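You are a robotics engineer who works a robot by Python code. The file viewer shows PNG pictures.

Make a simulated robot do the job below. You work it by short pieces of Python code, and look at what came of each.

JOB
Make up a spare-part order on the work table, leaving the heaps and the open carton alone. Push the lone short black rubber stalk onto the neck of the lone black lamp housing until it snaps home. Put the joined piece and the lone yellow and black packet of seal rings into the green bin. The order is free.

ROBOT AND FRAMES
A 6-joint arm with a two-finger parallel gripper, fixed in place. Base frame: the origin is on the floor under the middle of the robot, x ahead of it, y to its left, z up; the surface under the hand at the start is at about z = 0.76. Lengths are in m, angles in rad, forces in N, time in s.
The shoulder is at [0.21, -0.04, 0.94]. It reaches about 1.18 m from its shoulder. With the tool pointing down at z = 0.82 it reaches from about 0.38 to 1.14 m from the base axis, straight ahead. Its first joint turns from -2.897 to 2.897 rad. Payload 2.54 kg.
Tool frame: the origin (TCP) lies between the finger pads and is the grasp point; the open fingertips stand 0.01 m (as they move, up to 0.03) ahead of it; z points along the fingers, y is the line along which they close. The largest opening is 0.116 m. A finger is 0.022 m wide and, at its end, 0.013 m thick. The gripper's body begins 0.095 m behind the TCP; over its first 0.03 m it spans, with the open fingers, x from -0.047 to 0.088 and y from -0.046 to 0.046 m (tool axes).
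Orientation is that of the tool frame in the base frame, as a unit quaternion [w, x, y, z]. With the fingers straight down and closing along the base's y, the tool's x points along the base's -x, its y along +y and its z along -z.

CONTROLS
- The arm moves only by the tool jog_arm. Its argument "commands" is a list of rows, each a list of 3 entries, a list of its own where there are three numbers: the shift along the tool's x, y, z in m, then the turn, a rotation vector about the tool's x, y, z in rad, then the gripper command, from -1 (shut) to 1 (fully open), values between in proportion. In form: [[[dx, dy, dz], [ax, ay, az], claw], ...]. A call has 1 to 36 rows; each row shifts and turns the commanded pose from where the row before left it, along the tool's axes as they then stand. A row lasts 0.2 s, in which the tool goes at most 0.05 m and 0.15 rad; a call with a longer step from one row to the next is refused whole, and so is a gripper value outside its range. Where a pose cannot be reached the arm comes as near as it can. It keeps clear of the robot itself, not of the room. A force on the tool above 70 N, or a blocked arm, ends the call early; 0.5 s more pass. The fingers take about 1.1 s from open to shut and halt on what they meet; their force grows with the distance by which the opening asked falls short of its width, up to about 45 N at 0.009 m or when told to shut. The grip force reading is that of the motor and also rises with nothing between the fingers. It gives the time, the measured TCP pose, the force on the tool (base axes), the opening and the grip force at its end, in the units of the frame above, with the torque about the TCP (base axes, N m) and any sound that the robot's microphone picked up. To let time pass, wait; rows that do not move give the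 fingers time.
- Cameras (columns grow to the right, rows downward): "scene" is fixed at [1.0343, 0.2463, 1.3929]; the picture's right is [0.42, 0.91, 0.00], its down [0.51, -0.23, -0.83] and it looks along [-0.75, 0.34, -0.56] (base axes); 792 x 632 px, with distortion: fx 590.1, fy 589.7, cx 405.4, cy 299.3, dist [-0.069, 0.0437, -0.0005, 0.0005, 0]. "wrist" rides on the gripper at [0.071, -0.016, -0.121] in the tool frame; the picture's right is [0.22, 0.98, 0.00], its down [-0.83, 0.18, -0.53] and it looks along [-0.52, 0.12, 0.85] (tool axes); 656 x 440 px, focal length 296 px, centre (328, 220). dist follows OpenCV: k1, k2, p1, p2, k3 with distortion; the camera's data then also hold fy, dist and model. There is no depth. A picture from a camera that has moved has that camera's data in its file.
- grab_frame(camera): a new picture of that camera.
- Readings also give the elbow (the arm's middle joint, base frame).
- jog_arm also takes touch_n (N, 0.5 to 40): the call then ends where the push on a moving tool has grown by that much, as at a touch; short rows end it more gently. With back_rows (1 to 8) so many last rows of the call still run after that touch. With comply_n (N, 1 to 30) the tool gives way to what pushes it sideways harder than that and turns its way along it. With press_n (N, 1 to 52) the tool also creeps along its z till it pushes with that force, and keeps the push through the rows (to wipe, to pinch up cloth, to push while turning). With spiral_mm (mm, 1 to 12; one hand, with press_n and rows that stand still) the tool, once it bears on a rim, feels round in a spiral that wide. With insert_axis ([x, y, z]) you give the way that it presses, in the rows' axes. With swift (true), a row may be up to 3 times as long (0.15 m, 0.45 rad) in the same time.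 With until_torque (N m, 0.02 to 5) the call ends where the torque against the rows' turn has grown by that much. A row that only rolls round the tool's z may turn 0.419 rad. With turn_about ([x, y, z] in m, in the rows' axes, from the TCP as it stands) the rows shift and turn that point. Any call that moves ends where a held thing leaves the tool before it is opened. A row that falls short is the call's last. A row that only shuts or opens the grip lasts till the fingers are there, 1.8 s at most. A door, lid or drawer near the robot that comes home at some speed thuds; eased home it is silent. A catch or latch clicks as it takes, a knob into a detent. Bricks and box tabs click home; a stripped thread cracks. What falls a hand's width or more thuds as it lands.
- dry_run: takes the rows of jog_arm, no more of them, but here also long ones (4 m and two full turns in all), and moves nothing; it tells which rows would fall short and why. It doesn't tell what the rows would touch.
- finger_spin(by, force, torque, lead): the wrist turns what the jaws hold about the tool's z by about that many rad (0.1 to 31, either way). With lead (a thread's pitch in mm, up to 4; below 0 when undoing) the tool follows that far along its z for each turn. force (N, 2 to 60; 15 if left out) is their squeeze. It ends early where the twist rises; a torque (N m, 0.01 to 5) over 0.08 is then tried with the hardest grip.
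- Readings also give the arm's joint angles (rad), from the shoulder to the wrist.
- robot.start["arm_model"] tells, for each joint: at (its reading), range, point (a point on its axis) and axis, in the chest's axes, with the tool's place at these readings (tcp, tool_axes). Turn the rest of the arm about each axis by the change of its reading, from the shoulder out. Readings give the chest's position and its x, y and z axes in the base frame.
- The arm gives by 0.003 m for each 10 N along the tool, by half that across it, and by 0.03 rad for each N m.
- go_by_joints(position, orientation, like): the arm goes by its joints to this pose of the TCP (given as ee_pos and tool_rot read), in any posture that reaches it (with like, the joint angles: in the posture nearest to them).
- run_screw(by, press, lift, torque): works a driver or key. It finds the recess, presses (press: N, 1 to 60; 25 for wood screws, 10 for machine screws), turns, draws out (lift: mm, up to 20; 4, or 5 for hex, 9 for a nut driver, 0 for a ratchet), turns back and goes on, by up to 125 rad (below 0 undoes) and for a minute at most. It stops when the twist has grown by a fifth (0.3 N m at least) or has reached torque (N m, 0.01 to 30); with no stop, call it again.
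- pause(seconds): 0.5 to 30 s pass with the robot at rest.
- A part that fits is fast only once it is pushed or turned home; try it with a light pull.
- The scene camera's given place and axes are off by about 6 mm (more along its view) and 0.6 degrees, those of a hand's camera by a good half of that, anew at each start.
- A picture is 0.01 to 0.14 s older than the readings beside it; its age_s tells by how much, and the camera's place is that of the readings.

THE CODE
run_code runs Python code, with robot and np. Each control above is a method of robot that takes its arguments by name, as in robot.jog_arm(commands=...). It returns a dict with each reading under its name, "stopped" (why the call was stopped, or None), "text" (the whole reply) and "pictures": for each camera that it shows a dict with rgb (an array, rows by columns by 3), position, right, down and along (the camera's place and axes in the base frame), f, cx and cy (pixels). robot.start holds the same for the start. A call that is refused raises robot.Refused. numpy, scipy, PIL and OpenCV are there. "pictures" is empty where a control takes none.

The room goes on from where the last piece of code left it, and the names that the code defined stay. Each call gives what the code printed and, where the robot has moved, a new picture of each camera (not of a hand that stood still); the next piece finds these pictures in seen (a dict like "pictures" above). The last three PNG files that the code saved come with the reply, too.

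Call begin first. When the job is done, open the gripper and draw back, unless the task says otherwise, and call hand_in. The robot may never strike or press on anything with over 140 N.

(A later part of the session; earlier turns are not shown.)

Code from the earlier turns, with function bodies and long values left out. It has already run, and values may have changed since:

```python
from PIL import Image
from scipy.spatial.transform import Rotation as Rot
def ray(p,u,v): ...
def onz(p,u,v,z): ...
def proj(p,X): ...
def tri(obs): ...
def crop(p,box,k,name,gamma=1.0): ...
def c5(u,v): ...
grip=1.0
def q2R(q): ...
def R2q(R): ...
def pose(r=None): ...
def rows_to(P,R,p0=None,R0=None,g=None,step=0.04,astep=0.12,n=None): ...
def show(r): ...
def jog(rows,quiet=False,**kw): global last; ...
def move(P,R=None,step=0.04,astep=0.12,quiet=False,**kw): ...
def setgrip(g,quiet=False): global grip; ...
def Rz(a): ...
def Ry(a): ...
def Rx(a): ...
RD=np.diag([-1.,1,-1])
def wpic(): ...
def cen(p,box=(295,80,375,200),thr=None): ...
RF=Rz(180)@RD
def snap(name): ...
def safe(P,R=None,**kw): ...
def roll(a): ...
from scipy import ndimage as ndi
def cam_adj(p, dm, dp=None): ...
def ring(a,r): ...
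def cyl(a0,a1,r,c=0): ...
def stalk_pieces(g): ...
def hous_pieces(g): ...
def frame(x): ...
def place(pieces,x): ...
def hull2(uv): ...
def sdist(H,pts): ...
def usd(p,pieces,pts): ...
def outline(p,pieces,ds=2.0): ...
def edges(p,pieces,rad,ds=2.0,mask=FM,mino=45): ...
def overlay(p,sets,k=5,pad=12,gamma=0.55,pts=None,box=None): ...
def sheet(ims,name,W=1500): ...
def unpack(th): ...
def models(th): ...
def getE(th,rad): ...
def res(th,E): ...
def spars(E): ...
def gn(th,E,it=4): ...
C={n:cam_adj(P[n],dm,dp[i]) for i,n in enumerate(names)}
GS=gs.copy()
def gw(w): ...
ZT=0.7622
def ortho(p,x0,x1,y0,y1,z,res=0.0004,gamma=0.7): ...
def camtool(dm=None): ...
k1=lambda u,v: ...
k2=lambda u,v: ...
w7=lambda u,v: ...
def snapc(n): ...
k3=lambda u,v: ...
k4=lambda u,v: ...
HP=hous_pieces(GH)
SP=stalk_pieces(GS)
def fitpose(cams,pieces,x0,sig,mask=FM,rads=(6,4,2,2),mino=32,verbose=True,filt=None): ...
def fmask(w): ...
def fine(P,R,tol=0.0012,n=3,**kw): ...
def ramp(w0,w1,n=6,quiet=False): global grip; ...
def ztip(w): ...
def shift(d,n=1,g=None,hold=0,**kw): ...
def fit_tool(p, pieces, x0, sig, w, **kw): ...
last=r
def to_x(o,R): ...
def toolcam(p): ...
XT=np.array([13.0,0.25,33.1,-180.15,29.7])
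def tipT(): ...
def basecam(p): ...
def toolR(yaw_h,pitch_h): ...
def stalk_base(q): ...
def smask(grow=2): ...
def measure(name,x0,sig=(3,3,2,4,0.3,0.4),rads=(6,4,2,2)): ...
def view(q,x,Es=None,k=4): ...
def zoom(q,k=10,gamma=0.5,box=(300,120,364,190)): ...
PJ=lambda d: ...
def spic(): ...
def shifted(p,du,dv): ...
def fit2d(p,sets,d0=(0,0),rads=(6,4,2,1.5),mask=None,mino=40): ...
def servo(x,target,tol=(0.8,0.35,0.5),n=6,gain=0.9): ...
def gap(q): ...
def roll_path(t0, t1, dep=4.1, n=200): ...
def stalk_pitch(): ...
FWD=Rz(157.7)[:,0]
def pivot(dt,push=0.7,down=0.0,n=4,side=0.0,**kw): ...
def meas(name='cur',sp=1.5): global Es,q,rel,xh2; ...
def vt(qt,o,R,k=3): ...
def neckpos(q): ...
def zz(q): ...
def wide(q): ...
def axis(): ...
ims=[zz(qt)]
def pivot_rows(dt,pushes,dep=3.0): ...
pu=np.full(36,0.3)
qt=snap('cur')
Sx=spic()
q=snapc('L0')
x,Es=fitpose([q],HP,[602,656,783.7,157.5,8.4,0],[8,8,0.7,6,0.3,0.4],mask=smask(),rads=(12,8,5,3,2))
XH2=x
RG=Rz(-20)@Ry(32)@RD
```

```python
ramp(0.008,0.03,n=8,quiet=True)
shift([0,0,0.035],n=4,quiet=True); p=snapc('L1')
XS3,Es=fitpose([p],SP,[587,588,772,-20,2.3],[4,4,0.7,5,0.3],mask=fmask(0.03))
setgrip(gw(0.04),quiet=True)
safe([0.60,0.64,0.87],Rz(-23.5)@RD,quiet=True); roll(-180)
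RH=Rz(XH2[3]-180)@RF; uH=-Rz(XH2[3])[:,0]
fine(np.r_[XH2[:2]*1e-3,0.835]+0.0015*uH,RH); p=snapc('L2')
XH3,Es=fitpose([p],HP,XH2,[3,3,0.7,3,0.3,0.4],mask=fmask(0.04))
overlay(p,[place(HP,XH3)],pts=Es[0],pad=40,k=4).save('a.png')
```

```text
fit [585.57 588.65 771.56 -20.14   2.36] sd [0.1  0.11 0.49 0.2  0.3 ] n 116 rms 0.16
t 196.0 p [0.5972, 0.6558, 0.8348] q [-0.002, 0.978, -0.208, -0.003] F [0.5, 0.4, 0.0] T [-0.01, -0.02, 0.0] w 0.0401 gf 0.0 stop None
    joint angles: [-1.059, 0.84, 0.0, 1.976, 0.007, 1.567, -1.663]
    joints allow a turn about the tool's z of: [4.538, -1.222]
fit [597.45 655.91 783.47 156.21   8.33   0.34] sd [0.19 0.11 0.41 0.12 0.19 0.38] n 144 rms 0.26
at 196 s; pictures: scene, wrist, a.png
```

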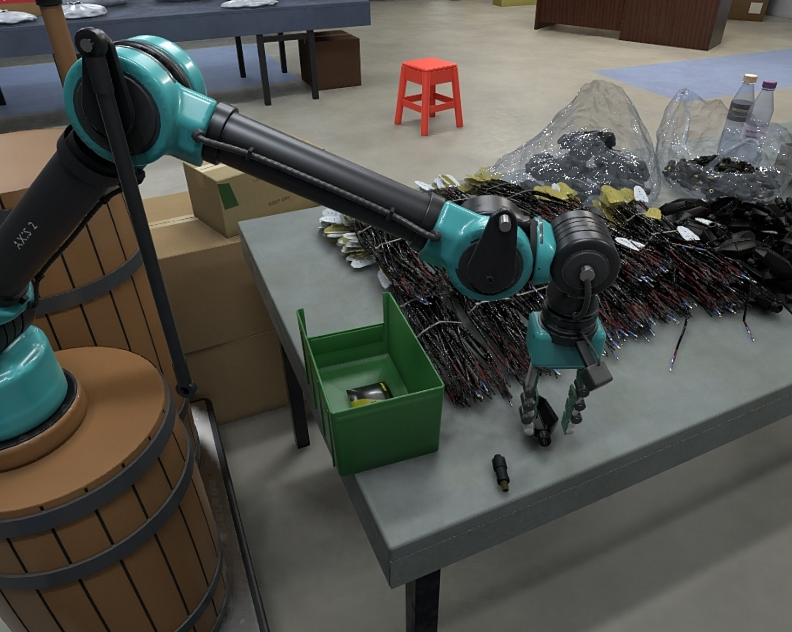

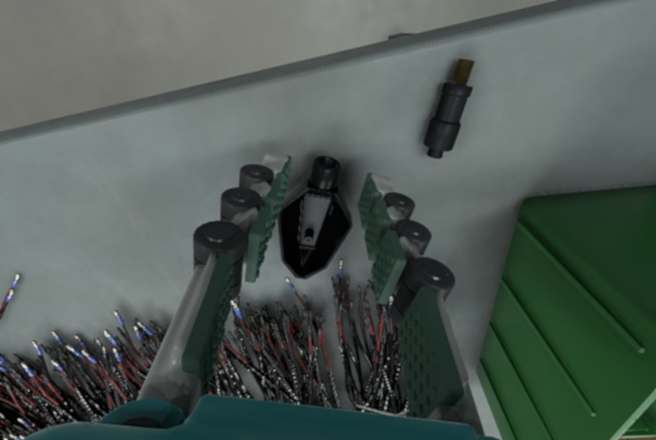

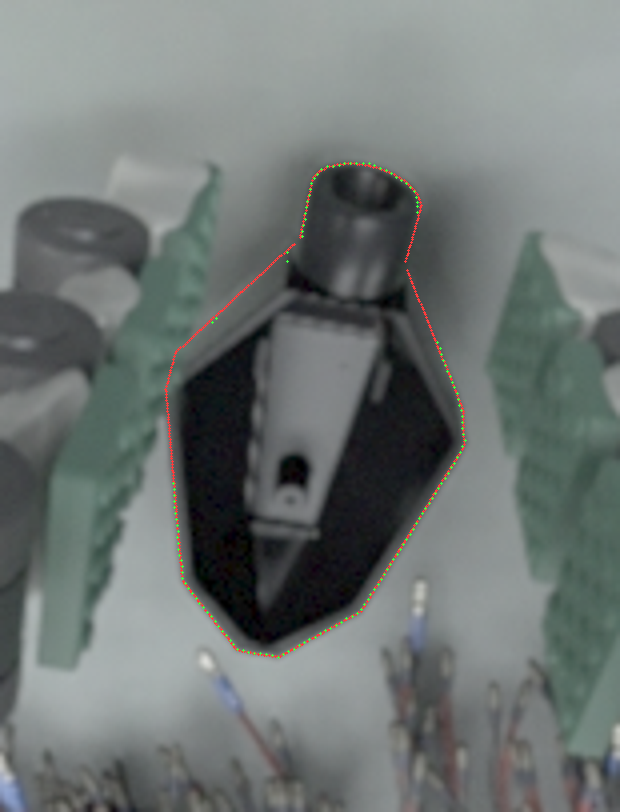

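```python
PN=np.r_[XH3[:2]*1e-3,0.801]+0.002*uH
fine(PN+[0,0,0.011],RH); r=fine(PN,RH,touch_n=4)
ramp(0.04,0.012)
assert 0.016<last['width']<0.021
shift([0,0,0.008],n=3,quiet=True)
RH2=Rz(-8)@RF
move([0.632,0.705,0.809],RH2,step=0.006,astep=0.05,quiet=True)
r=shift([0,0,-0.010],n=10,touch_n=2)
ramp(0.012,0.035,quiet=True)
shift([0,0,0.04],n=4,quiet=True); p=snapc('L3')
XH4,Es=fitpose([p],HP,[630,705,783.7,173,8.4,0],[4,4,0.7,4,0.3,0.4],mask=fmask(0.035))
overlay(p,[place(HP,XH4)],pts=Es[0],pad=40,k=4).save('a.png')
```

```text
t 197.7 p [0.5993, 0.6547, 0.812] q [-0.001, 0.979, -0.204, -0.004] F [0.2, 0.2, 0.3] T [0.01, 0.01, -0.01] w 0.0401 gf 0.1 stop None
    joint angles: [-1.058, 0.862, 0.0, 2.016, 0.007, 1.571, -1.674]
    joints allow a turn about the tool's z of: [4.538, -1.222]
t 198.5 p [0.5997, 0.655, 0.8015] q [0.002, 0.979, -0.203, 0.001] F [-0.2, -0.1, -0.8] T [-0.01, 0.0, -0.02] w 0.0401 gf 0.1 stop None
    joint angles: [-1.059, 0.878, 0.0, 2.033, -0.002, 1.571, -1.672]
    joints allow a turn about the tool's z of: [4.538, -1.222]
t 201.2 p [0.5996, 0.6549, 0.8014] q [0.001, 0.979, -0.203, 0.0] F [-0.8, -0.6, 0.1] T [-0.01, -0.01, -0.03] w 0.0179 gf 22.9 stop None
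    mean force: [-0.04, -0.01, -0.01]
    joint angles: [-1.059, 0.876, 0.0, 2.035, 0.0, 1.567, -1.672]
    joints allow a turn about the tool's z of: [4.538, -1.222]
t 206.9 p [0.6327, 0.705, 0.8016] q [0.0, 0.997, -0.071, -0.001] F [0.1, 0.1, 0.0] T [-0.01, -0.03, -0.03] w 0.0179 gf 23.1 stop None
    joint angles: [-1.054, 1.023, 0.0, 1.888, 0.002, 1.569, -1.946]
    joints allow a turn about the tool's z of: [4.887, -1.047]
fit [630.3  706.69 783.05 172.85   8.67   0.14] sd [0.21 0.1  0.44 0.11 0.2  0.38] n 154 rms 0.54
at 211 s; pictures: scene, wrist, a.png
```

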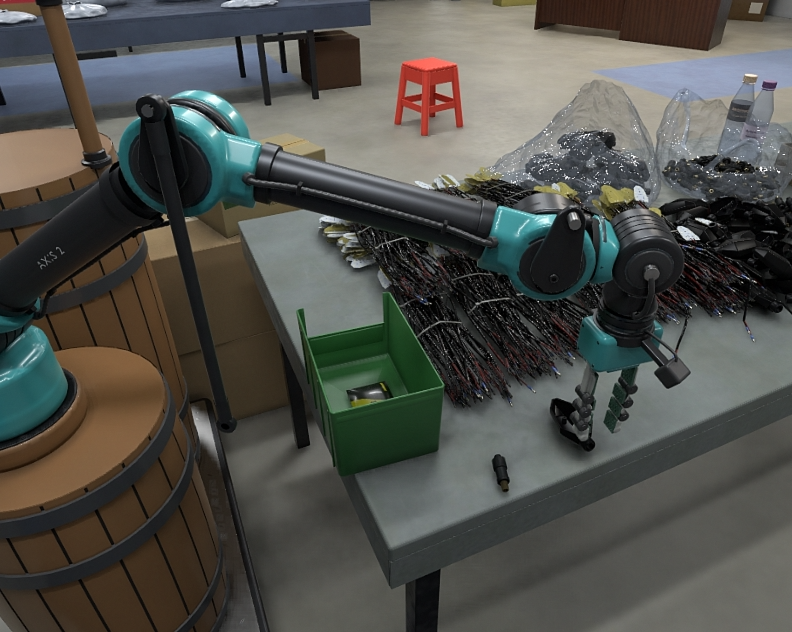

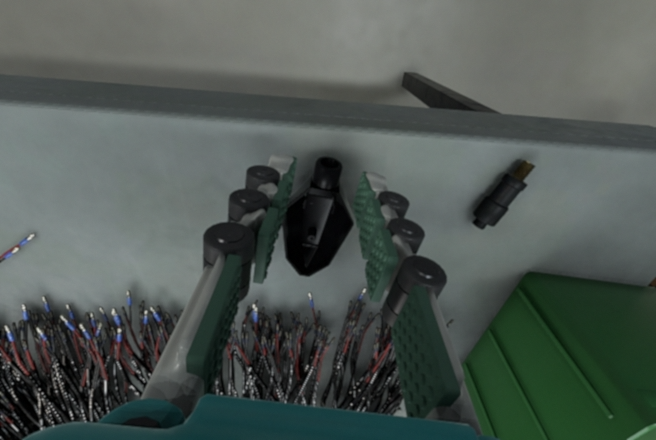

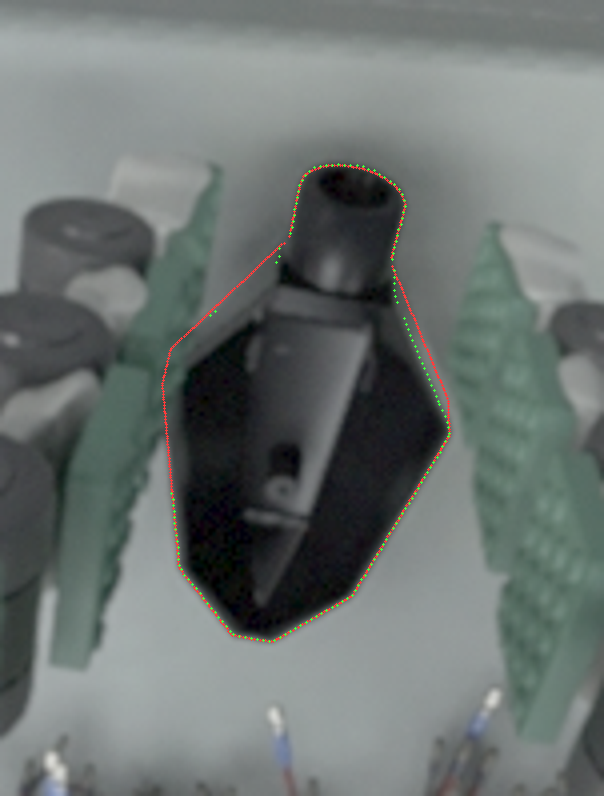

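```python
setgrip(gw(0.036),quiet=True)
RG2=Rz(XS3[3])@Ry(-32)@RF; uS=Rz(XS3[3])[:,0]
PG=np.r_[XS3[:2]*1e-3,0.7922]+0.0045*uS
safe([0.60,0.64,0.86],Rz(-15)@RF,quiet=True)
safe(PG+[0,0,0.04],RG2,step=0.02,astep=0.1,quiet=True)
fine(PG+[0,0,0.018],RG2); p=snapc('M1')
XS4,Es=fitpose([p],SP,XS3,[3,3,1,3,0.3],mask=fmask(0.036))
overlay(p,[place(SP,XS4)],pts=Es[0],pad=40,k=5).save('a.png')
```

```text
t 215.6 p [0.59, 0.5866, 0.8104] q [0.049, 0.946, -0.167, 0.272] F [-0.6, 0.3, 0.2] T [0.02, -0.03, 0.01] w 0.0359 gf 0.1 stop None
    joint angles: [-1.204, 0.757, 0.0, 2.236, -0.56, 1.56, -1.585]
    joints allow a turn about the tool's z of: [4.538, -1.396]
fit [582.34 588.62 771.63 -19.95   2.39] sd [0.09 0.1  0.45 0.16 0.29] n 144 rms 0.18
at 216 s; pictures: scene, wrist, a.png
```

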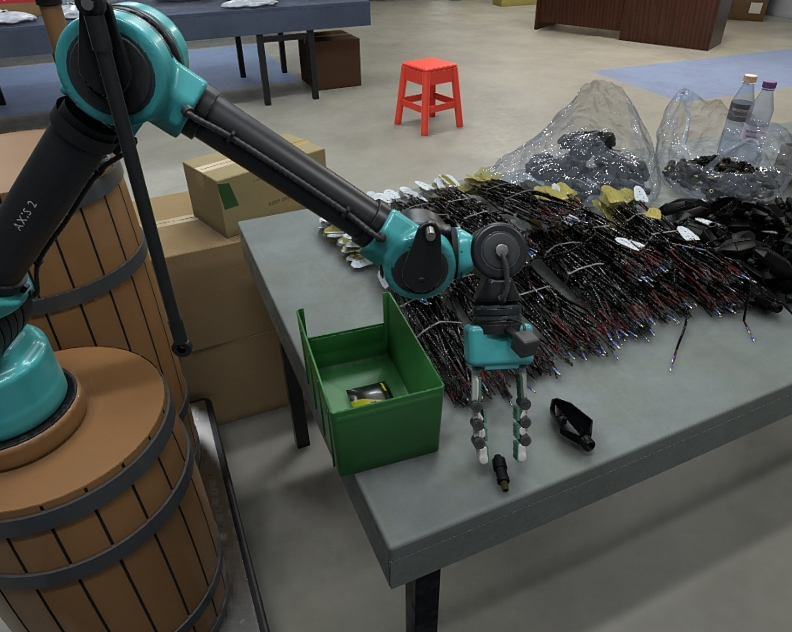

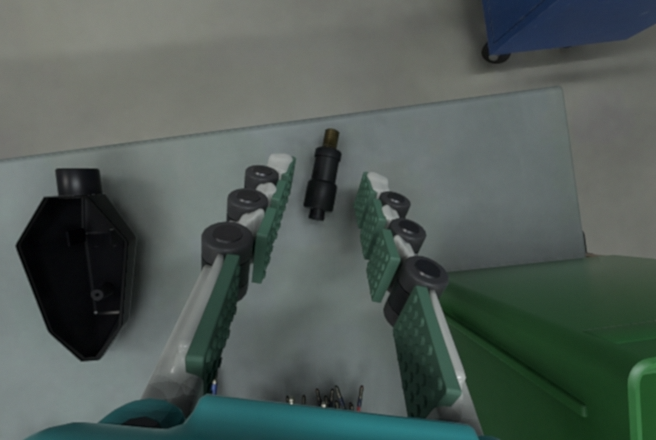

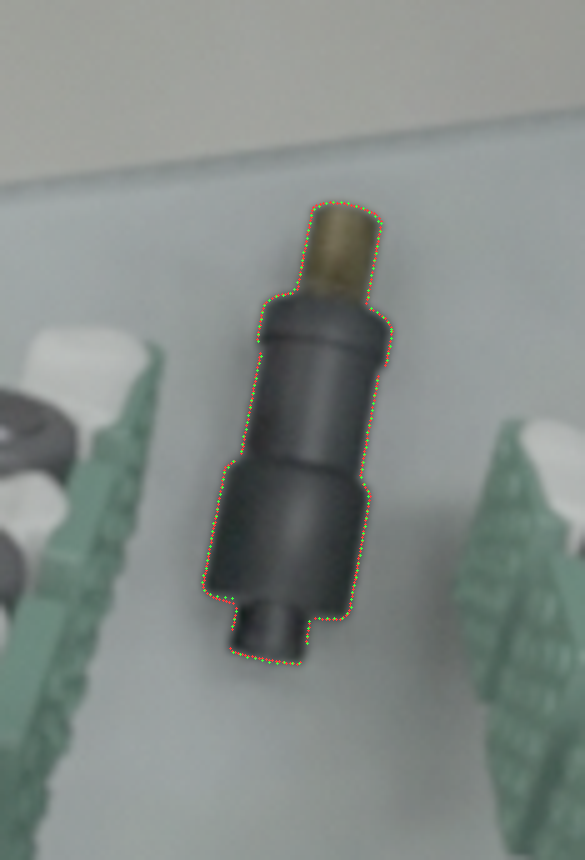

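```python
PG=np.r_[XS4[:2]*1e-3,0.7922]+0.0050*uS
fine(PG+[0,0,0.005],RG2,tol=0.001)
r=shift([0,0,-0.009],n=9,touch_n=2)
shift([0,0,0.0005],hold=1,quiet=True); pb=snapc('M2')
qb=basecam(pb); xb,_=fitpose([qb],SP,XS4,[3,3,2,3,0.2],mask=fmask(0.036)); o,R=frame(xb); P_,R_=pose(); xt0=to_x(R_.T@(o-P_),R_.T@R)[:5]; print(xt0)
ramp(0.036,0.011,n=8); pa=snapc('M3')
shift([0,0,0.03],n=5); p=snapc('M4')
q=toolcam(p); XT2,Es=fitpose([q],SP,xt0,[1.5,1.5,1.5,2,1],mask=fmask(0.017))
sheet([overlay(q,[place(SP,XT2)],pts=Es[0],pad=30,k=5),zoom(pb,k=5,box=(280,110,380,260)),zoom(pa,k=5,box=(280,110,380,260))],'a.png',W=1600)
```

```text
t 217.5 p [0.587, 0.5872, 0.7959] q [0.05, 0.947, -0.167, 0.271] F [0.7, 0.2, 0.0] T [0.01, -0.05, 0.03] w 0.0359 gf 0.0 stop None
    joint angles: [-1.208, 0.778, 0.0, 2.26, -0.56, 1.566, -1.583]
    joints allow a turn about the tool's z of: [4.538, -1.396]
t 219.6 p [0.5867, 0.5872, 0.7912] q [0.05, 0.947, -0.167, 0.271] F [-0.5, 0.0, 0.7] T [0.01, 0.02, -0.01] w 0.0359 gf 0.2 stop stopped in row 8: the force on the tool changed by as much as was asked; the commanded pose now lies on the row's line, as far along as the tool got
    joint angles: [-1.208, 0.785, 0.0, 2.269, -0.56, 1.566, -1.583]
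    joints allow a turn about the tool's z of: [4.538, -1.396]
    stopped in row 8: the force on the tool changed by as much as was asked; the commanded pose now lies on the row's line, as far along as the tool got
fit [582.49 588.6  771.37 -19.9    2.43] sd [0.09 0.09 0.38 0.13 0.2 ] n 161 rms 0.23
[-14.3441  -0.0451  14.5422  -0.2175 -34.4144]
t 222.9 p [0.5882, 0.587, 0.7912] q [0.05, 0.947, -0.167, 0.269] F [0.5, 0.2, 2.2] T [-0.05, -0.02, -0.02] w 0.0172 gf 25.2 stop None
    mean force: [-0.24, -0.3, 1.17]
    joint angles: [-1.206, 0.787, 0.0, 2.264, -0.555, 1.567, -1.587]
    joints allow a turn about the tool's z of: [4.538, -1.396]
t 224.4 p [0.5888, 0.5881, 0.8225] q [0.051, 0.947, -0.167, 0.268] F [-0.6, -1.1, 0.8] T [-0.01, -0.02, 0.05] w 0.0172 gf 24.5 stop None
    joint angles: [-1.204, 0.744, 0.0, 2.206, -0.553, 1.566, -1.587]
    joints allow a turn about the tool's z of: [4.538, -1.396]
fit [-14.64   0.52  15.35  -1.16 -34.5 ] sd [0.34 0.15 0.57 0.24 0.78] n 102 rms 0.17
at 224 s; pictures: scene, wrist, a.png
```

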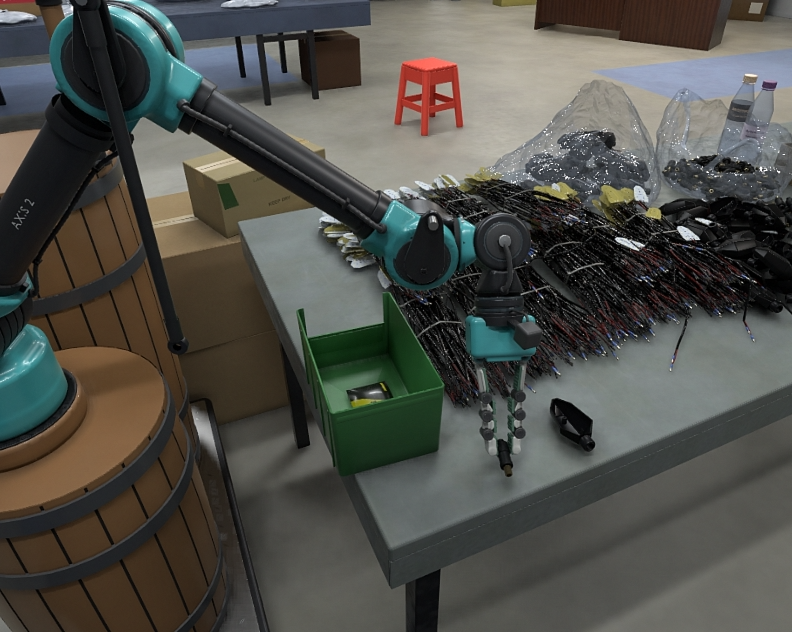

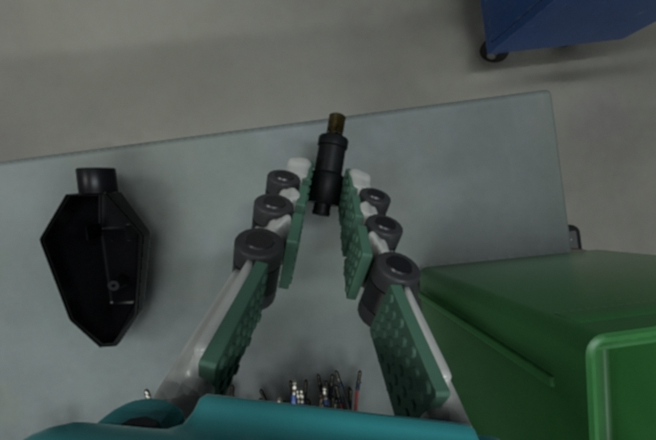

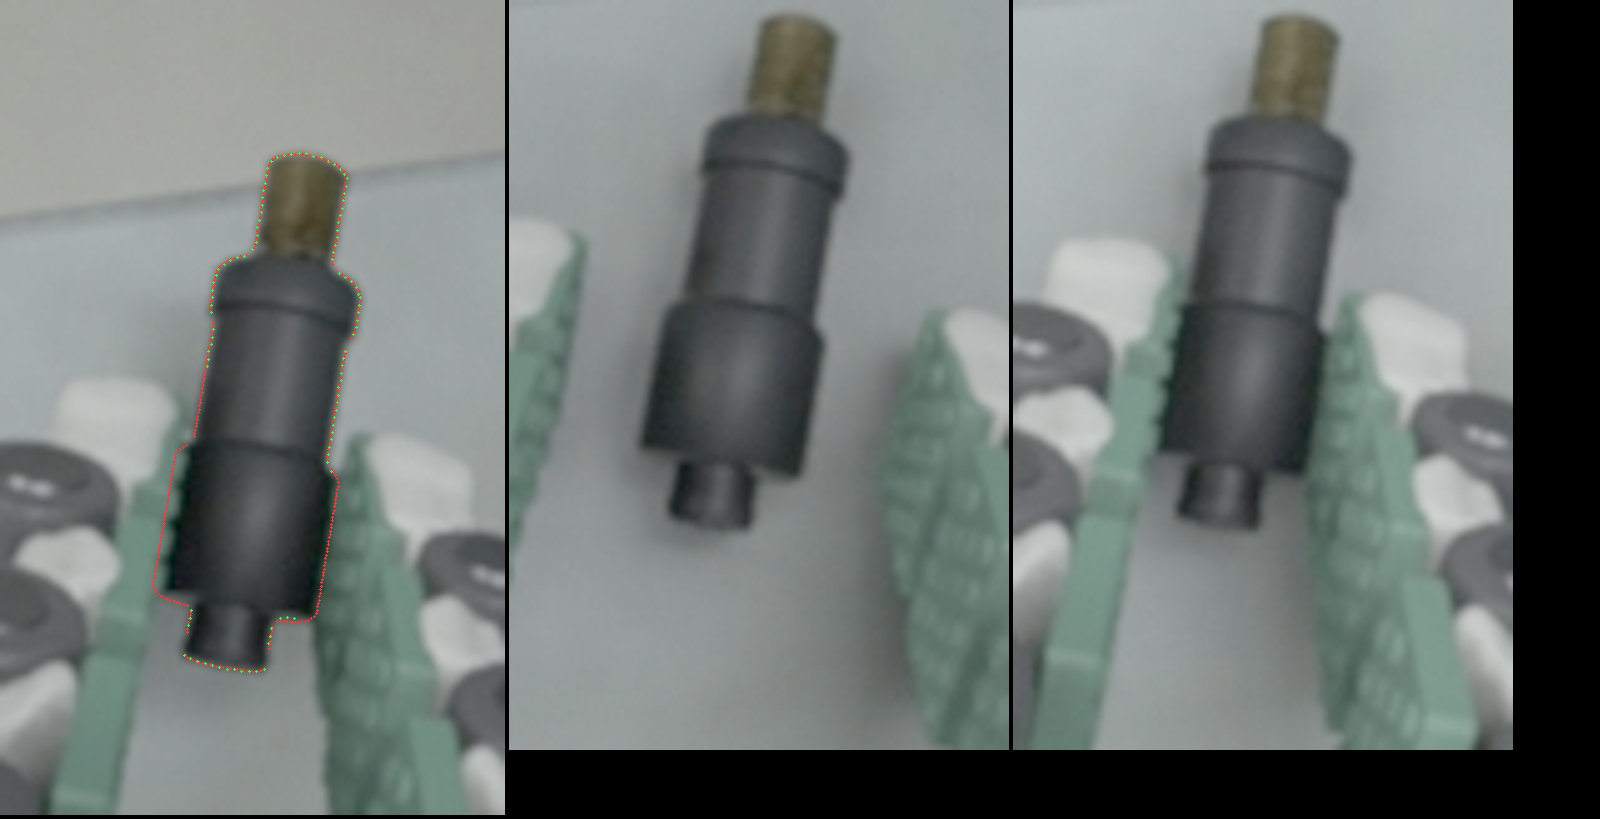

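```python
XT2[4]=-34.4
oT,RT=frame(XT2); dT=RT[:,0]; studT=oT+dT*GS[4]*1e-3
def align(R0,v_tool,v_base):
    a=R0@v_tool; c=np.cross(a,v_base); ang=np.arctan2(np.linalg.norm(c),a@v_base)
    return Rot.from_rotvec(c/np.linalg.norm(c)*ang).as_matrix()@R0
RU=align(Rz(-22)@Ry(55.6)@RF,dT,np.array([0,0,-1.])); print(RU[:,2],RU@dT)
BASE=np.array([0.565,0.612,ZT]); PU=BASE-RU@studT; print(PU)
safe([0.59,0.60,0.87],Rz(-21)@Ry(10)@RF,step=0.02,astep=0.1,quiet=True)
safe(PU+[0,0,0.04],RU,step=0.02,astep=0.08,quiet=True)
fine(PU+[0,0,0.008],RU); p=snapc('M5')
q=toolcam(p); x,Es=fitpose([q],SP,XT2,[1.5,1.5,1.5,2,2],mask=fmask(0.017)); print(np.degrees(pose()[1]@frame(x)[1][:,0]))
overlay(q,[place(SP,x)],pts=Es[0],pad=30,k=5).save('a.png')
```

```text
[-0.7685  0.3003 -0.565 ] [ 0. -0. -1.]
[0.5846 0.6046 0.8136]
t 231.0 p [0.5846, 0.6034, 0.8224] q [-0.079, 0.866, -0.174, -0.462] F [-0.4, 0.0, -0.4] T [0.05, 0.04, -0.04] w 0.0172 gf 24.9 stop None
    joint angles: [-0.791, 0.995, 0.0, 2.166, 0.934, 1.908, -1.784]
    joints allow a turn about the tool's z of: [4.712, -1.222]
fit [-15.14   0.46  16.51  -0.83 -33.53] sd [0.42 0.16 0.72 0.26 1.12] n 100 rms 0.42
[  0.2768  -0.8466 -57.2889]
at 231 s; pictures: scene, wrist, a.png
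```

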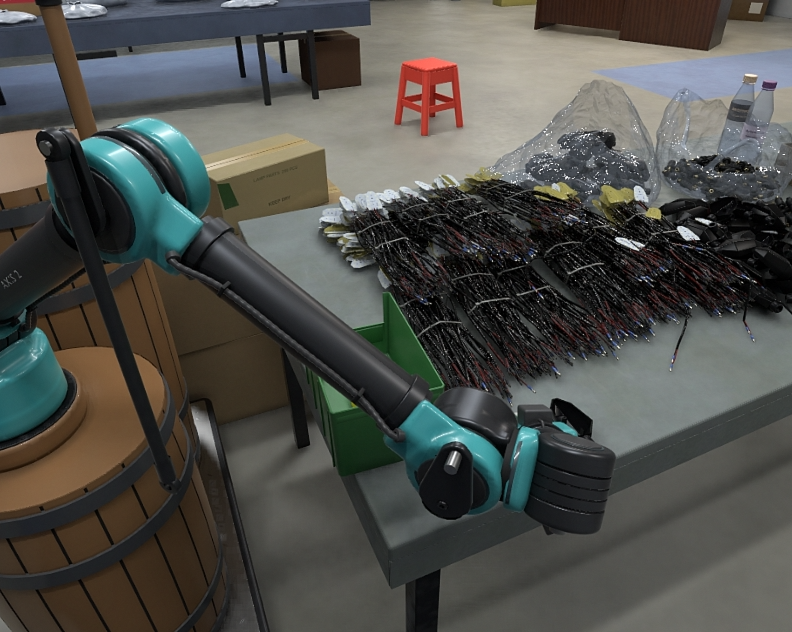

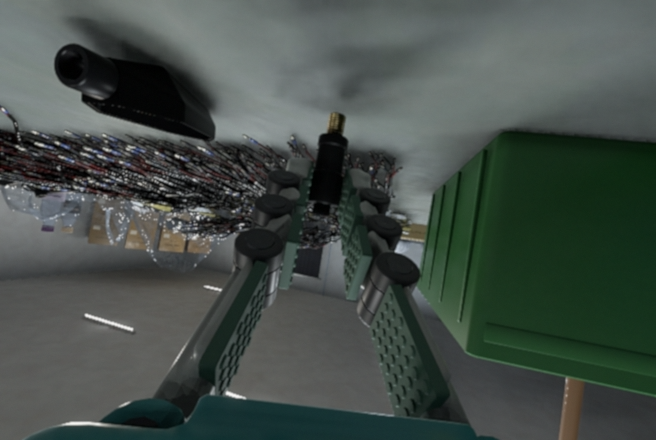

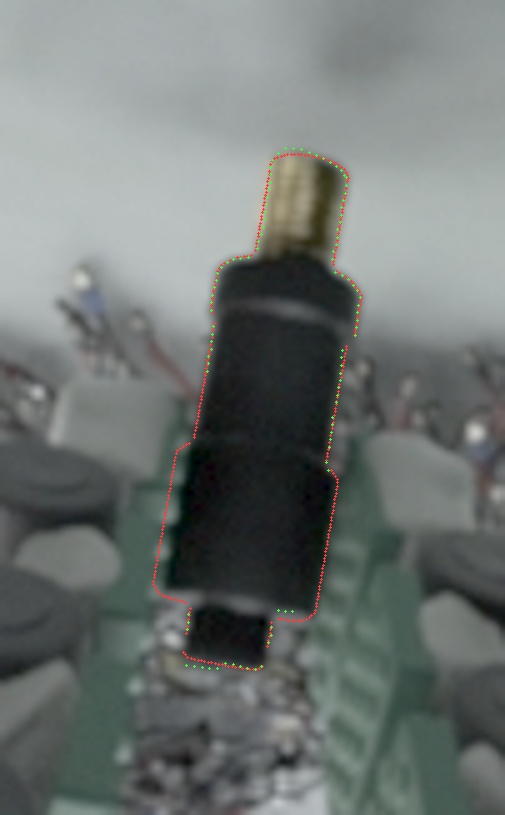

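```python
fine(PU+[0.003,0,0.004],RU,tol=0.002)
r=shift([0,0,-0.009],n=18,touch_n=1.5)
r=robot.pause(seconds=1.0); show(r); last=r
pa=snapc('M6'); print(np.degrees(pose()[1]@dT),pose()[0]+pose()[1]@studT)
zoom(pa,k=6,box=(280,90,390,240)).save('a.png')
```

```text
t 231.6 p [0.586, 0.6048, 0.8171] q [-0.081, 0.868, -0.172, -0.458] F [0.0, 0.0, -0.5] T [0.04, -0.02, -0.03] w 0.0172 gf 25.1 stop None
    joint angles: [-0.791, 1.002, 0.0, 2.168, 0.929, 1.902, -1.792]
    joints allow a turn about the tool's z of: [4.712, -1.222]
t 233.2 p [0.5878, 0.6047, 0.8128] q [-0.081, 0.868, -0.172, -0.458] F [0.0, -0.2, -0.4] T [0.02, 0.01, 0.0] w 0.0172 gf 24.5 stop stopped in row 6: the force on the tool changed by as much as was asked; the commanded pose now lies on the row's line, as far along as the tool got
    joint angles: [-0.789, 1.007, 0.0, 2.171, 0.927, 1.904, -1.792]
    joints allow a turn about the tool's z of: [4.712, -1.222]
    stopped in row 6: the force on the tool changed by as much as was asked; the commanded pose now lies on the row's line, as far along as the tool got
t 234.2 p [0.5878, 0.6046, 0.8128] q [-0.081, 0.868, -0.172, -0.458] F [0.1, -0.3, 0.3] T [0.04, -0.01, 0.02] w 0.0172 gf 24.7 stop None
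    mean force: [-0.28, -0.05, -0.13]
    joint angles: [-0.789, 1.007, 0.0, 2.171, 0.927, 1.904, -1.792]
[  0.1293  -0.0691 -57.2956] [0.5683 0.6119 0.7613]
at 234 s; pictures: scene, wrist, a.png
```

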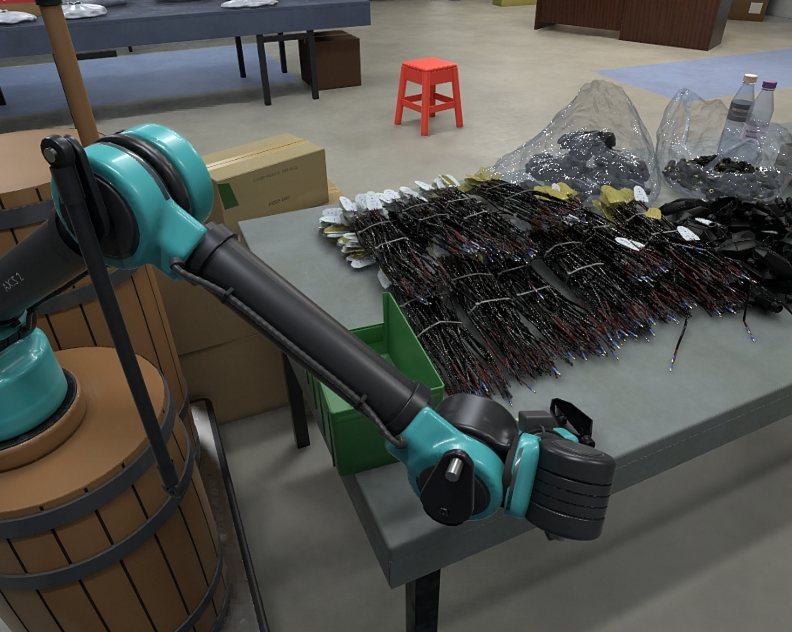

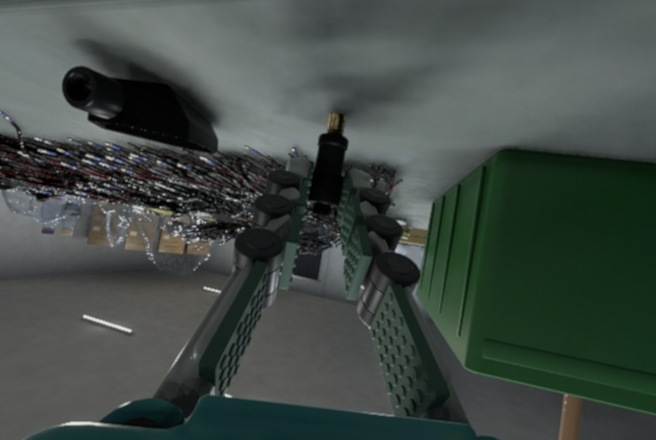

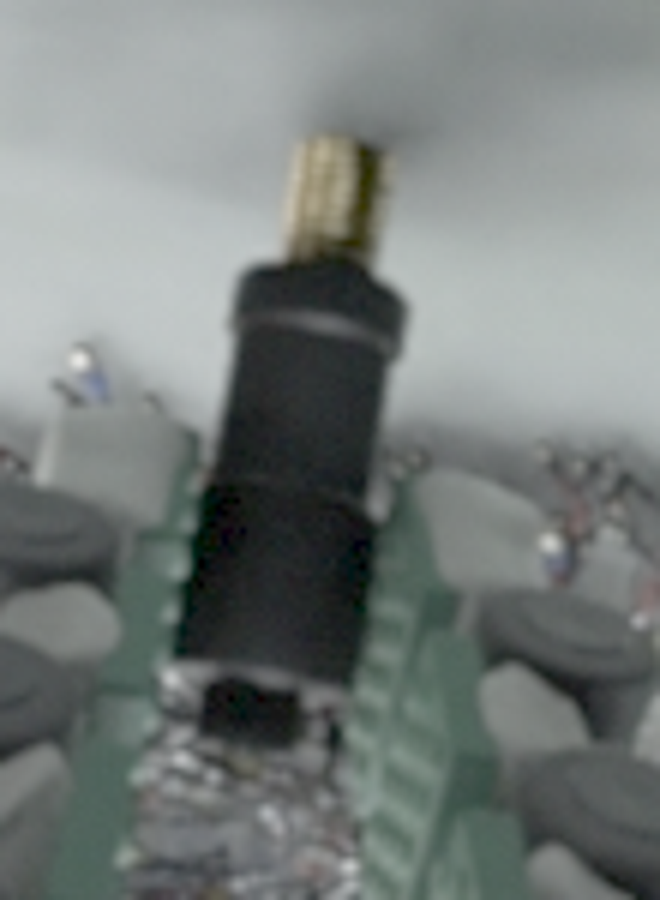

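```python
for i in range(3):
    r=shift([0,0,-0.0006],hold=4,quiet=True); print(r['ee_pos'],r['mean force'])
    if r['mean force'][2]>0.8: break
pa=snapc('M6')
if r['mean force'][2]>0.8:
    r=ramp(0.011,0.0225,n=3); pb=snapc('M7')
    r=robot.pause(seconds=1.0); last=r; pc=snapc('M8')
    sheet([zoom(x_,k=5,box=(280,90,380,240)) for x_ in (pa,pb,pc)],'a.png',W=1600)
```

```text
[0.5871, 0.6037, 0.8129] [0.14, 1.4, 2.46]
t 237.1 p [0.5878, 0.6032, 0.8138] q [-0.082, 0.868, -0.171, -0.458] F [0.2, -0.3, -0.1] T [0.0, 0.0, 0.03] w 0.0218 gf 0.1 stop None
    mean force: [0.15, 0.55, 0.86]
    joint angles: [-0.789, 1.007, 0.0, 2.175, 0.927, 1.904, -1.798]
    joints allow a turn about the tool's z of: [4.712, -1.222]
at 238 s; pictures: scene, wrist, a.png
```

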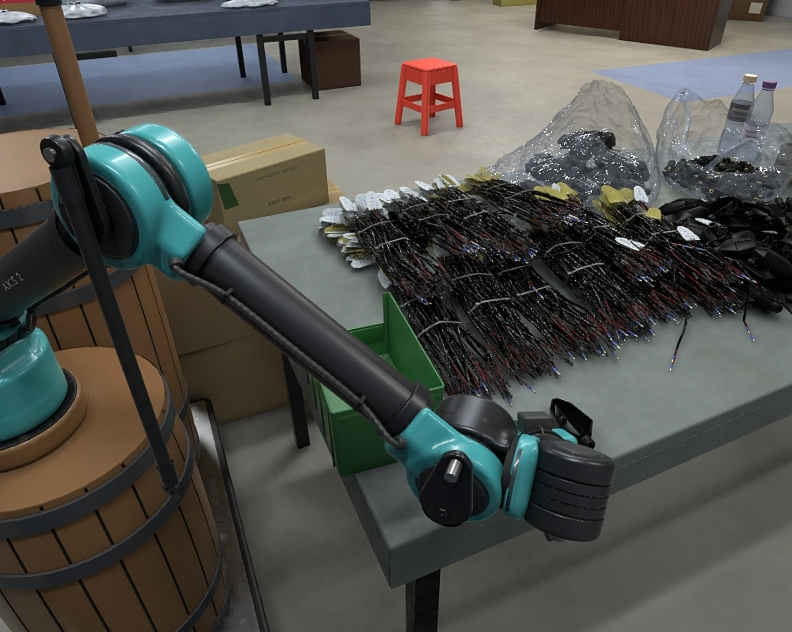

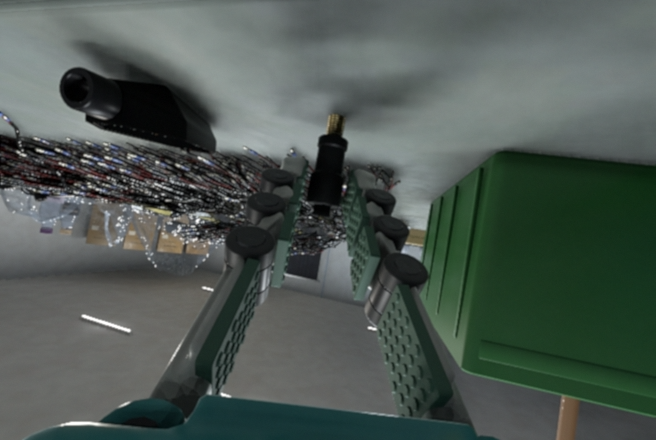

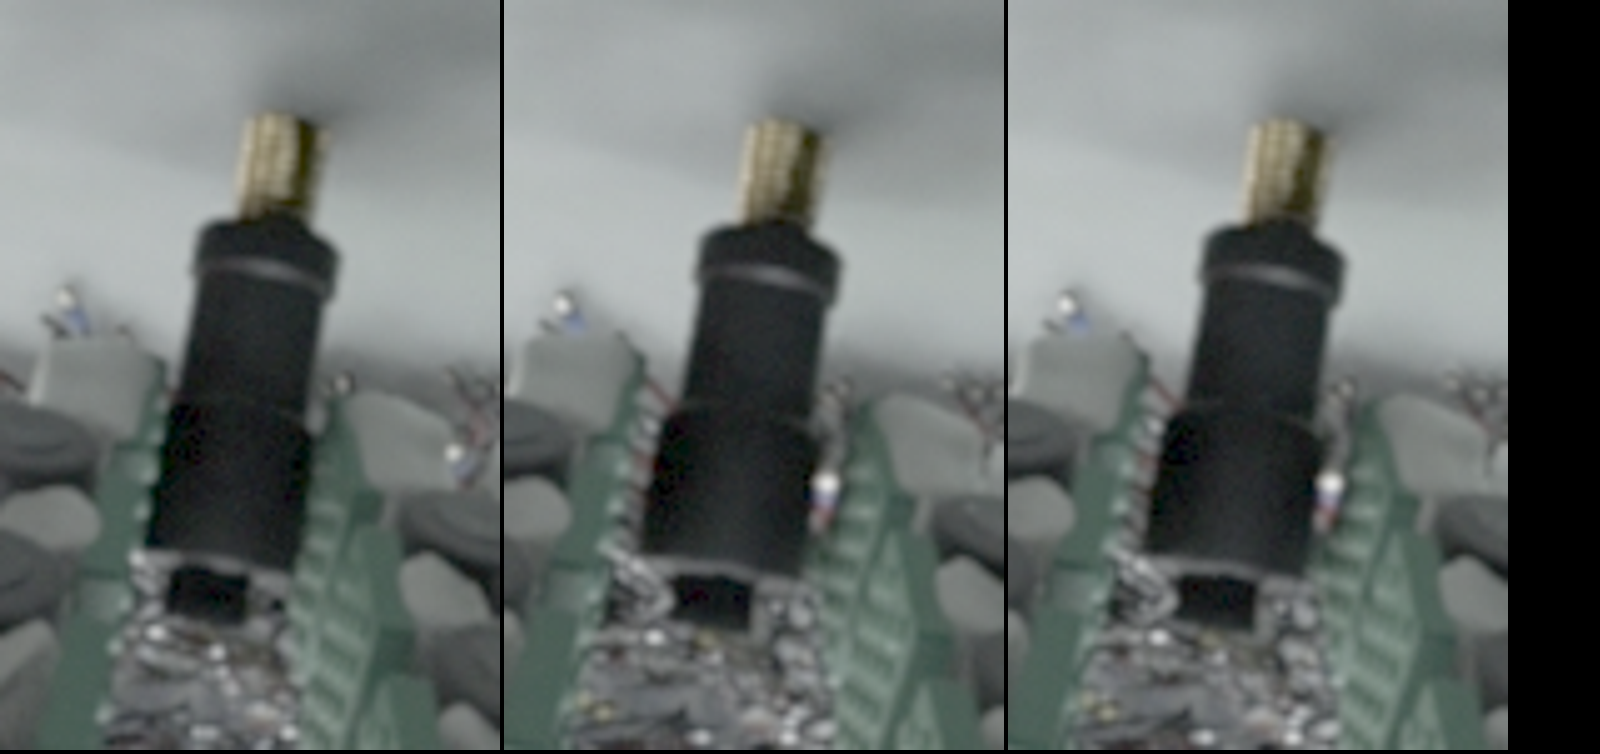

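```python
ramp(0.0225,0.066,n=5,quiet=True)
shift(-0.03*pose()[1][:,2]+[0,0,0.03],n=6,quiet=True); snapc('N0')
# upright frame for the stalk: own x (tip -> stud) straight down
SPU=[P_@Ry(90).T for P_ in SP]
def fit_stand(cams,x0,mask,sig=(3,3,2,0.01,0.3,0.3),**kw): return fitpose(cams,SPU,x0,sig,mask=mask,**kw)
XU0=np.array([568.3,611.0,816.8,0,0,0])
xa,Ea=fit_stand([C['N0']],XU0,fmask(0.066))
RA=Rz(-60)@Ry(52)@RF
safe([0.60,0.57,0.89],Rz(-40)@Ry(52)@RF,step=0.02,astep=0.08,quiet=True)
fine(np.array([0.579,0.592,0.882]),RA); p=snapc('N1')
xb,Eb=fit_stand([p],XU0,fmask(0.066))
sheet([overlay(C['N0'],[place(SPU,xa)],pts=Ea[0],pad=20,k=5),overlay(p,[place(SPU,xb)],pts=Eb[0],pad=20,k=5)],'a.png')
```

```text
fit [567.4  609.6  817.09   0.    -0.23   0.29] sd [0.68 0.23 0.33 0.01 0.28 0.18] n 114 rms 0.41
t 247.0 p [0.5794, 0.5922, 0.8823] q [-0.22, 0.779, -0.449, -0.379] F [-0.3, -0.2, 0.9] T [-0.04, 0.03, 0.02] w 0.0656 gf 0.0 stop None
    joint angles: [-0.784, 0.632, 0.0, 2.302, 0.887, 1.365, -1.41]
    joints allow a turn about the tool's z of: [4.363, -1.571]
fit [568.11 610.89 817.53   0.    -0.38   0.19] sd [0.32 0.44 0.34 0.01 0.2  0.24] n 134 rms 0.37
at 247 s; pictures: scene, wrist, a.png
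```

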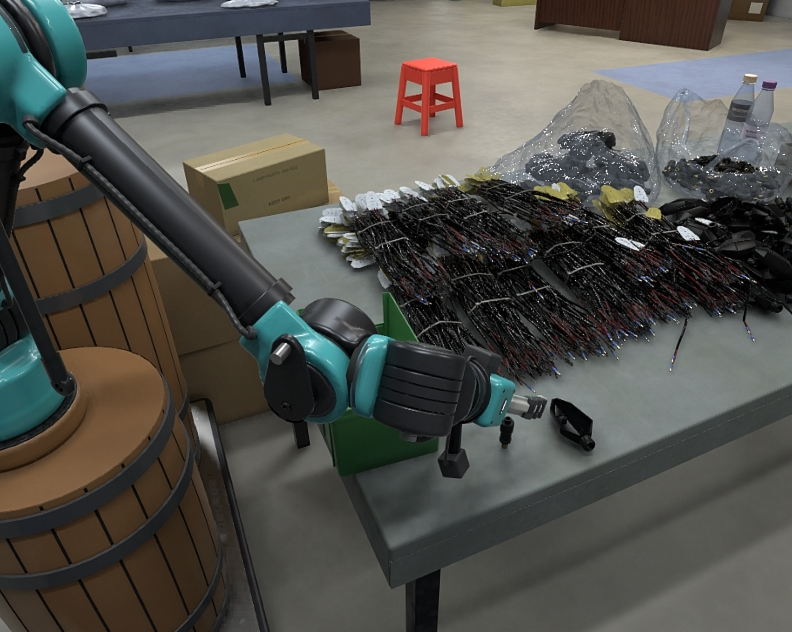

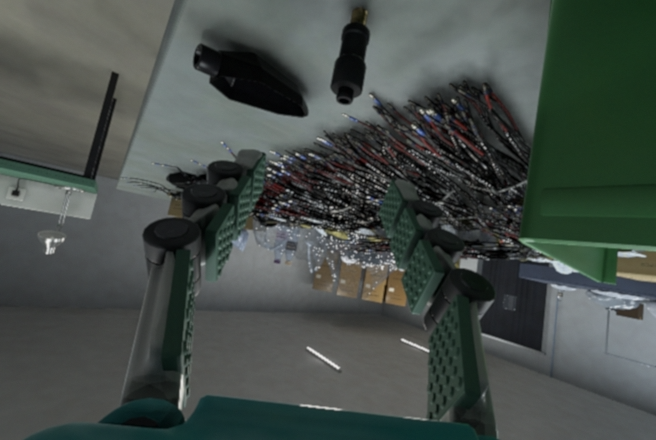

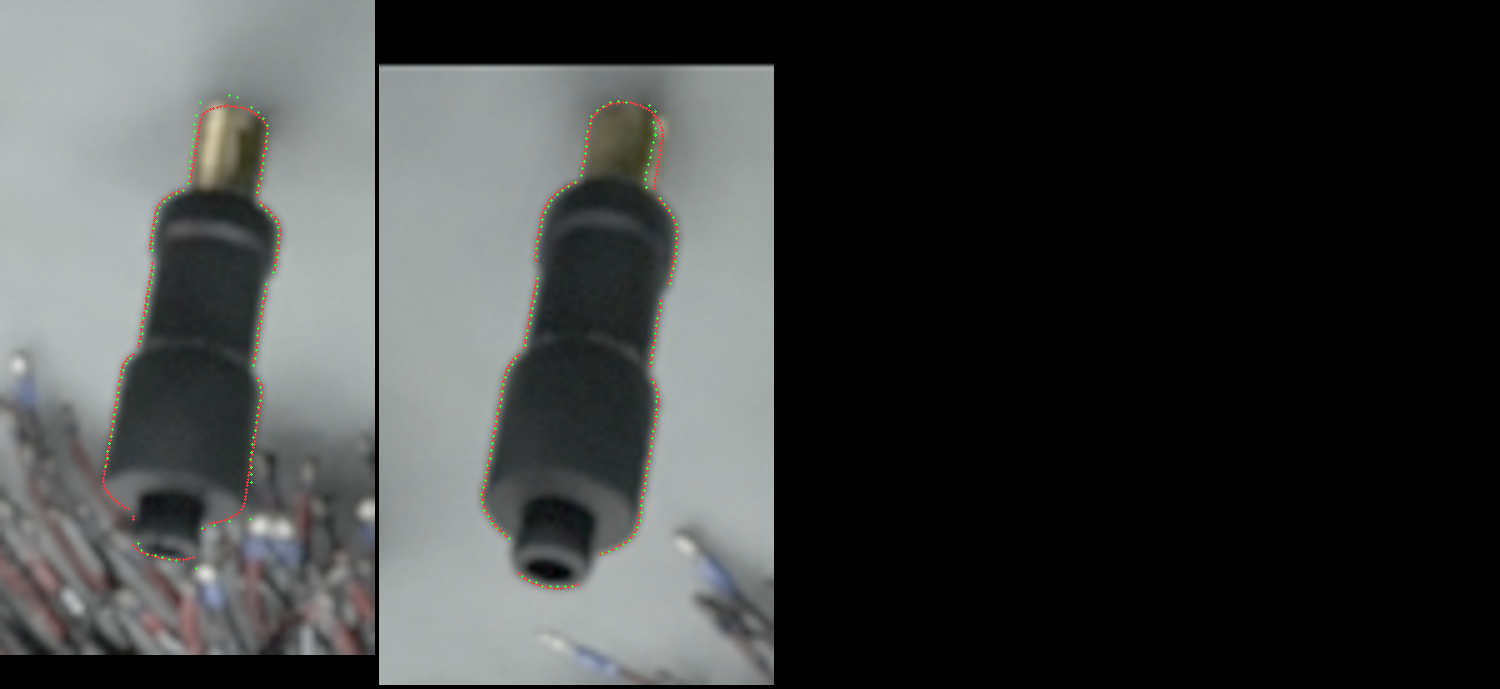

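```python
shift([0,0,0.03],n=2,quiet=True)
safe([0.60,0.66,0.90],Rz(-10)@RF,step=0.025,astep=0.1,quiet=True); p=snapc('N2')
xc,_=fit_stand([p],XU0,fmask(0.066)); 
safe([0.585,0.712,0.87],Rz(-7.2)@Ry(-15)@RF,quiet=True); p2=snapc('N3')
XH5,Es=fitpose([p2],HP,XH4,[3,3,0.7,3,0.3,0.4],mask=fmask(0.066))
# plane-sweep for the height of the wires
def sweep(pa,pb,x,y,r=0.012):
    best=[]
    g=np.arange(-r,r,0.0008); X,Y=np.meshgrid(x+g,y+g)
    for z in np.arange(0.76,0.86,0.002):
        I=[]
        for p_ in (pa,pb):
            uv=proj(p_,np.stack([X.ravel(),Y.ravel(),np.full(X.size,z)],1)); I.append(ndi.map_coordinates(ndi.gaussian_filter(p_['rgb'].astype(float).mean(2),1.0),uv[:,::-1].T,order=1))
        best.append((np.corrcoef(*I)[0,1],z))
    c,z=max(best); return round(z,3),round(c,2)
for x_ in (0.47,0.45,0.43,0.41,0.39):
    print(x_,[tuple(map(float,sweep(C['N2'],C['W7'],x_,y_))) for y_ in (0.68,0.70,0.72,0.74,0.76)])
```

```text
fit [566.16 611.53 817.36  -0.    -0.12  -0.06] sd [0.7  0.34 1.59 0.01 0.27 0.26] n 39 rms 0.21
fit [629.68 706.03 783.09 172.82   8.81   0.67] sd [0.09 0.1  0.37 0.12 0.25 0.38] n 218 rms 0.41
0.47 [(0.76, 0.99), (0.76, 1.0), (0.762, 0.99), (0.76, 0.98), (0.858, 0.25)]
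0.45 [(0.76, 0.85), (0.76, 0.94), (0.76, 0.88), (0.782, 0.85), (0.776, 0.81)]
0.43 [(0.77, 0.82), (0.792, 0.93), (0.762, 0.88), (0.788, 0.72), (0.782, 0.71)]
0.41 [(0.76, 0.86), (0.788, 0.86), (0.786, 0.64), (0.796, 0.68), (0.78, 0.83)]
0.39 [(0.76, 0.66), (0.776, 0.87), (0.802, 0.72), (0.794, 0.77), (0.794, 0.83)]
at 252 s; pictures: scene, wrist
```

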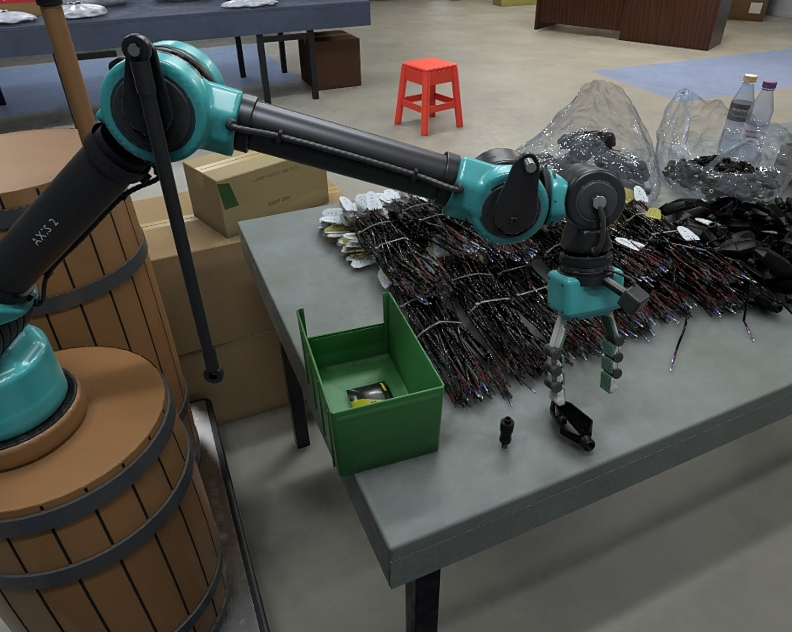

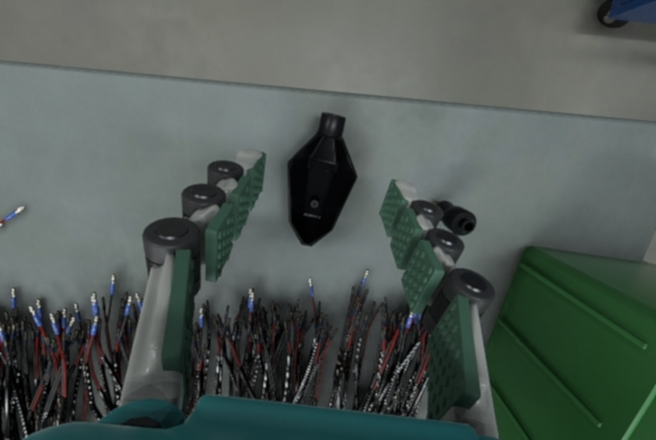

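```python
XH5[2]=783.5; XH5[4]=8.4; XH5[5]=0
RW=Rz(XH5[3]-180)@Ry(-45)@RF
def PW(x):
    o,R=frame(x); return o+R@np.array([0.0367,0,0.0065])-0.0165*RW[:,2]
print(PW(XH5))
safe(PW(XH5)+[0,0,0.045],RW,step=0.02,astep=0.1,quiet=True); p=snapc('N4')
x,Es=fitpose([basecam(p)],HP,XH5,[3,3,0.7,3,0.3,0.4],mask=fmask(0.066))
fine(PW(x)+[0,0,0.015],RW); p=snapc('N5')
XH6,Es=fitpose([basecam(p)],HP,x,[3,3,0.7,3,0.3,0.4],mask=fmask(0.066))
overlay(basecam(p),[place(HP,XH6)],pts=Es[0],pad=40,k=4).save('a.png')
```

```text
[0.5811 0.7121 0.7962]
fit [629.03 705.34 782.72 172.53   8.33   0.31] sd [0.07 0.09 0.27 0.1  0.26 0.38] n 249 rms 0.45
t 254.2 p [0.5801, 0.7125, 0.8098] q [0.026, 0.921, -0.059, 0.384] F [0.3, -1.3, 0.0] T [-0.04, 0.02, -0.01] w 0.0656 gf 0.1 stop None
    joint angles: [-1.321, 0.958, 0.0, 2.133, -0.785, 1.485, -1.656]
    joints allow a turn about the tool's z of: [4.538, -1.222]
fit [628.48 705.48 782.96 172.62   7.98   0.87] sd [0.06 0.07 0.21 0.08 0.24 0.36] n 293 rms 0.38
at 254 s; pictures: scene, wrist, a.png
```

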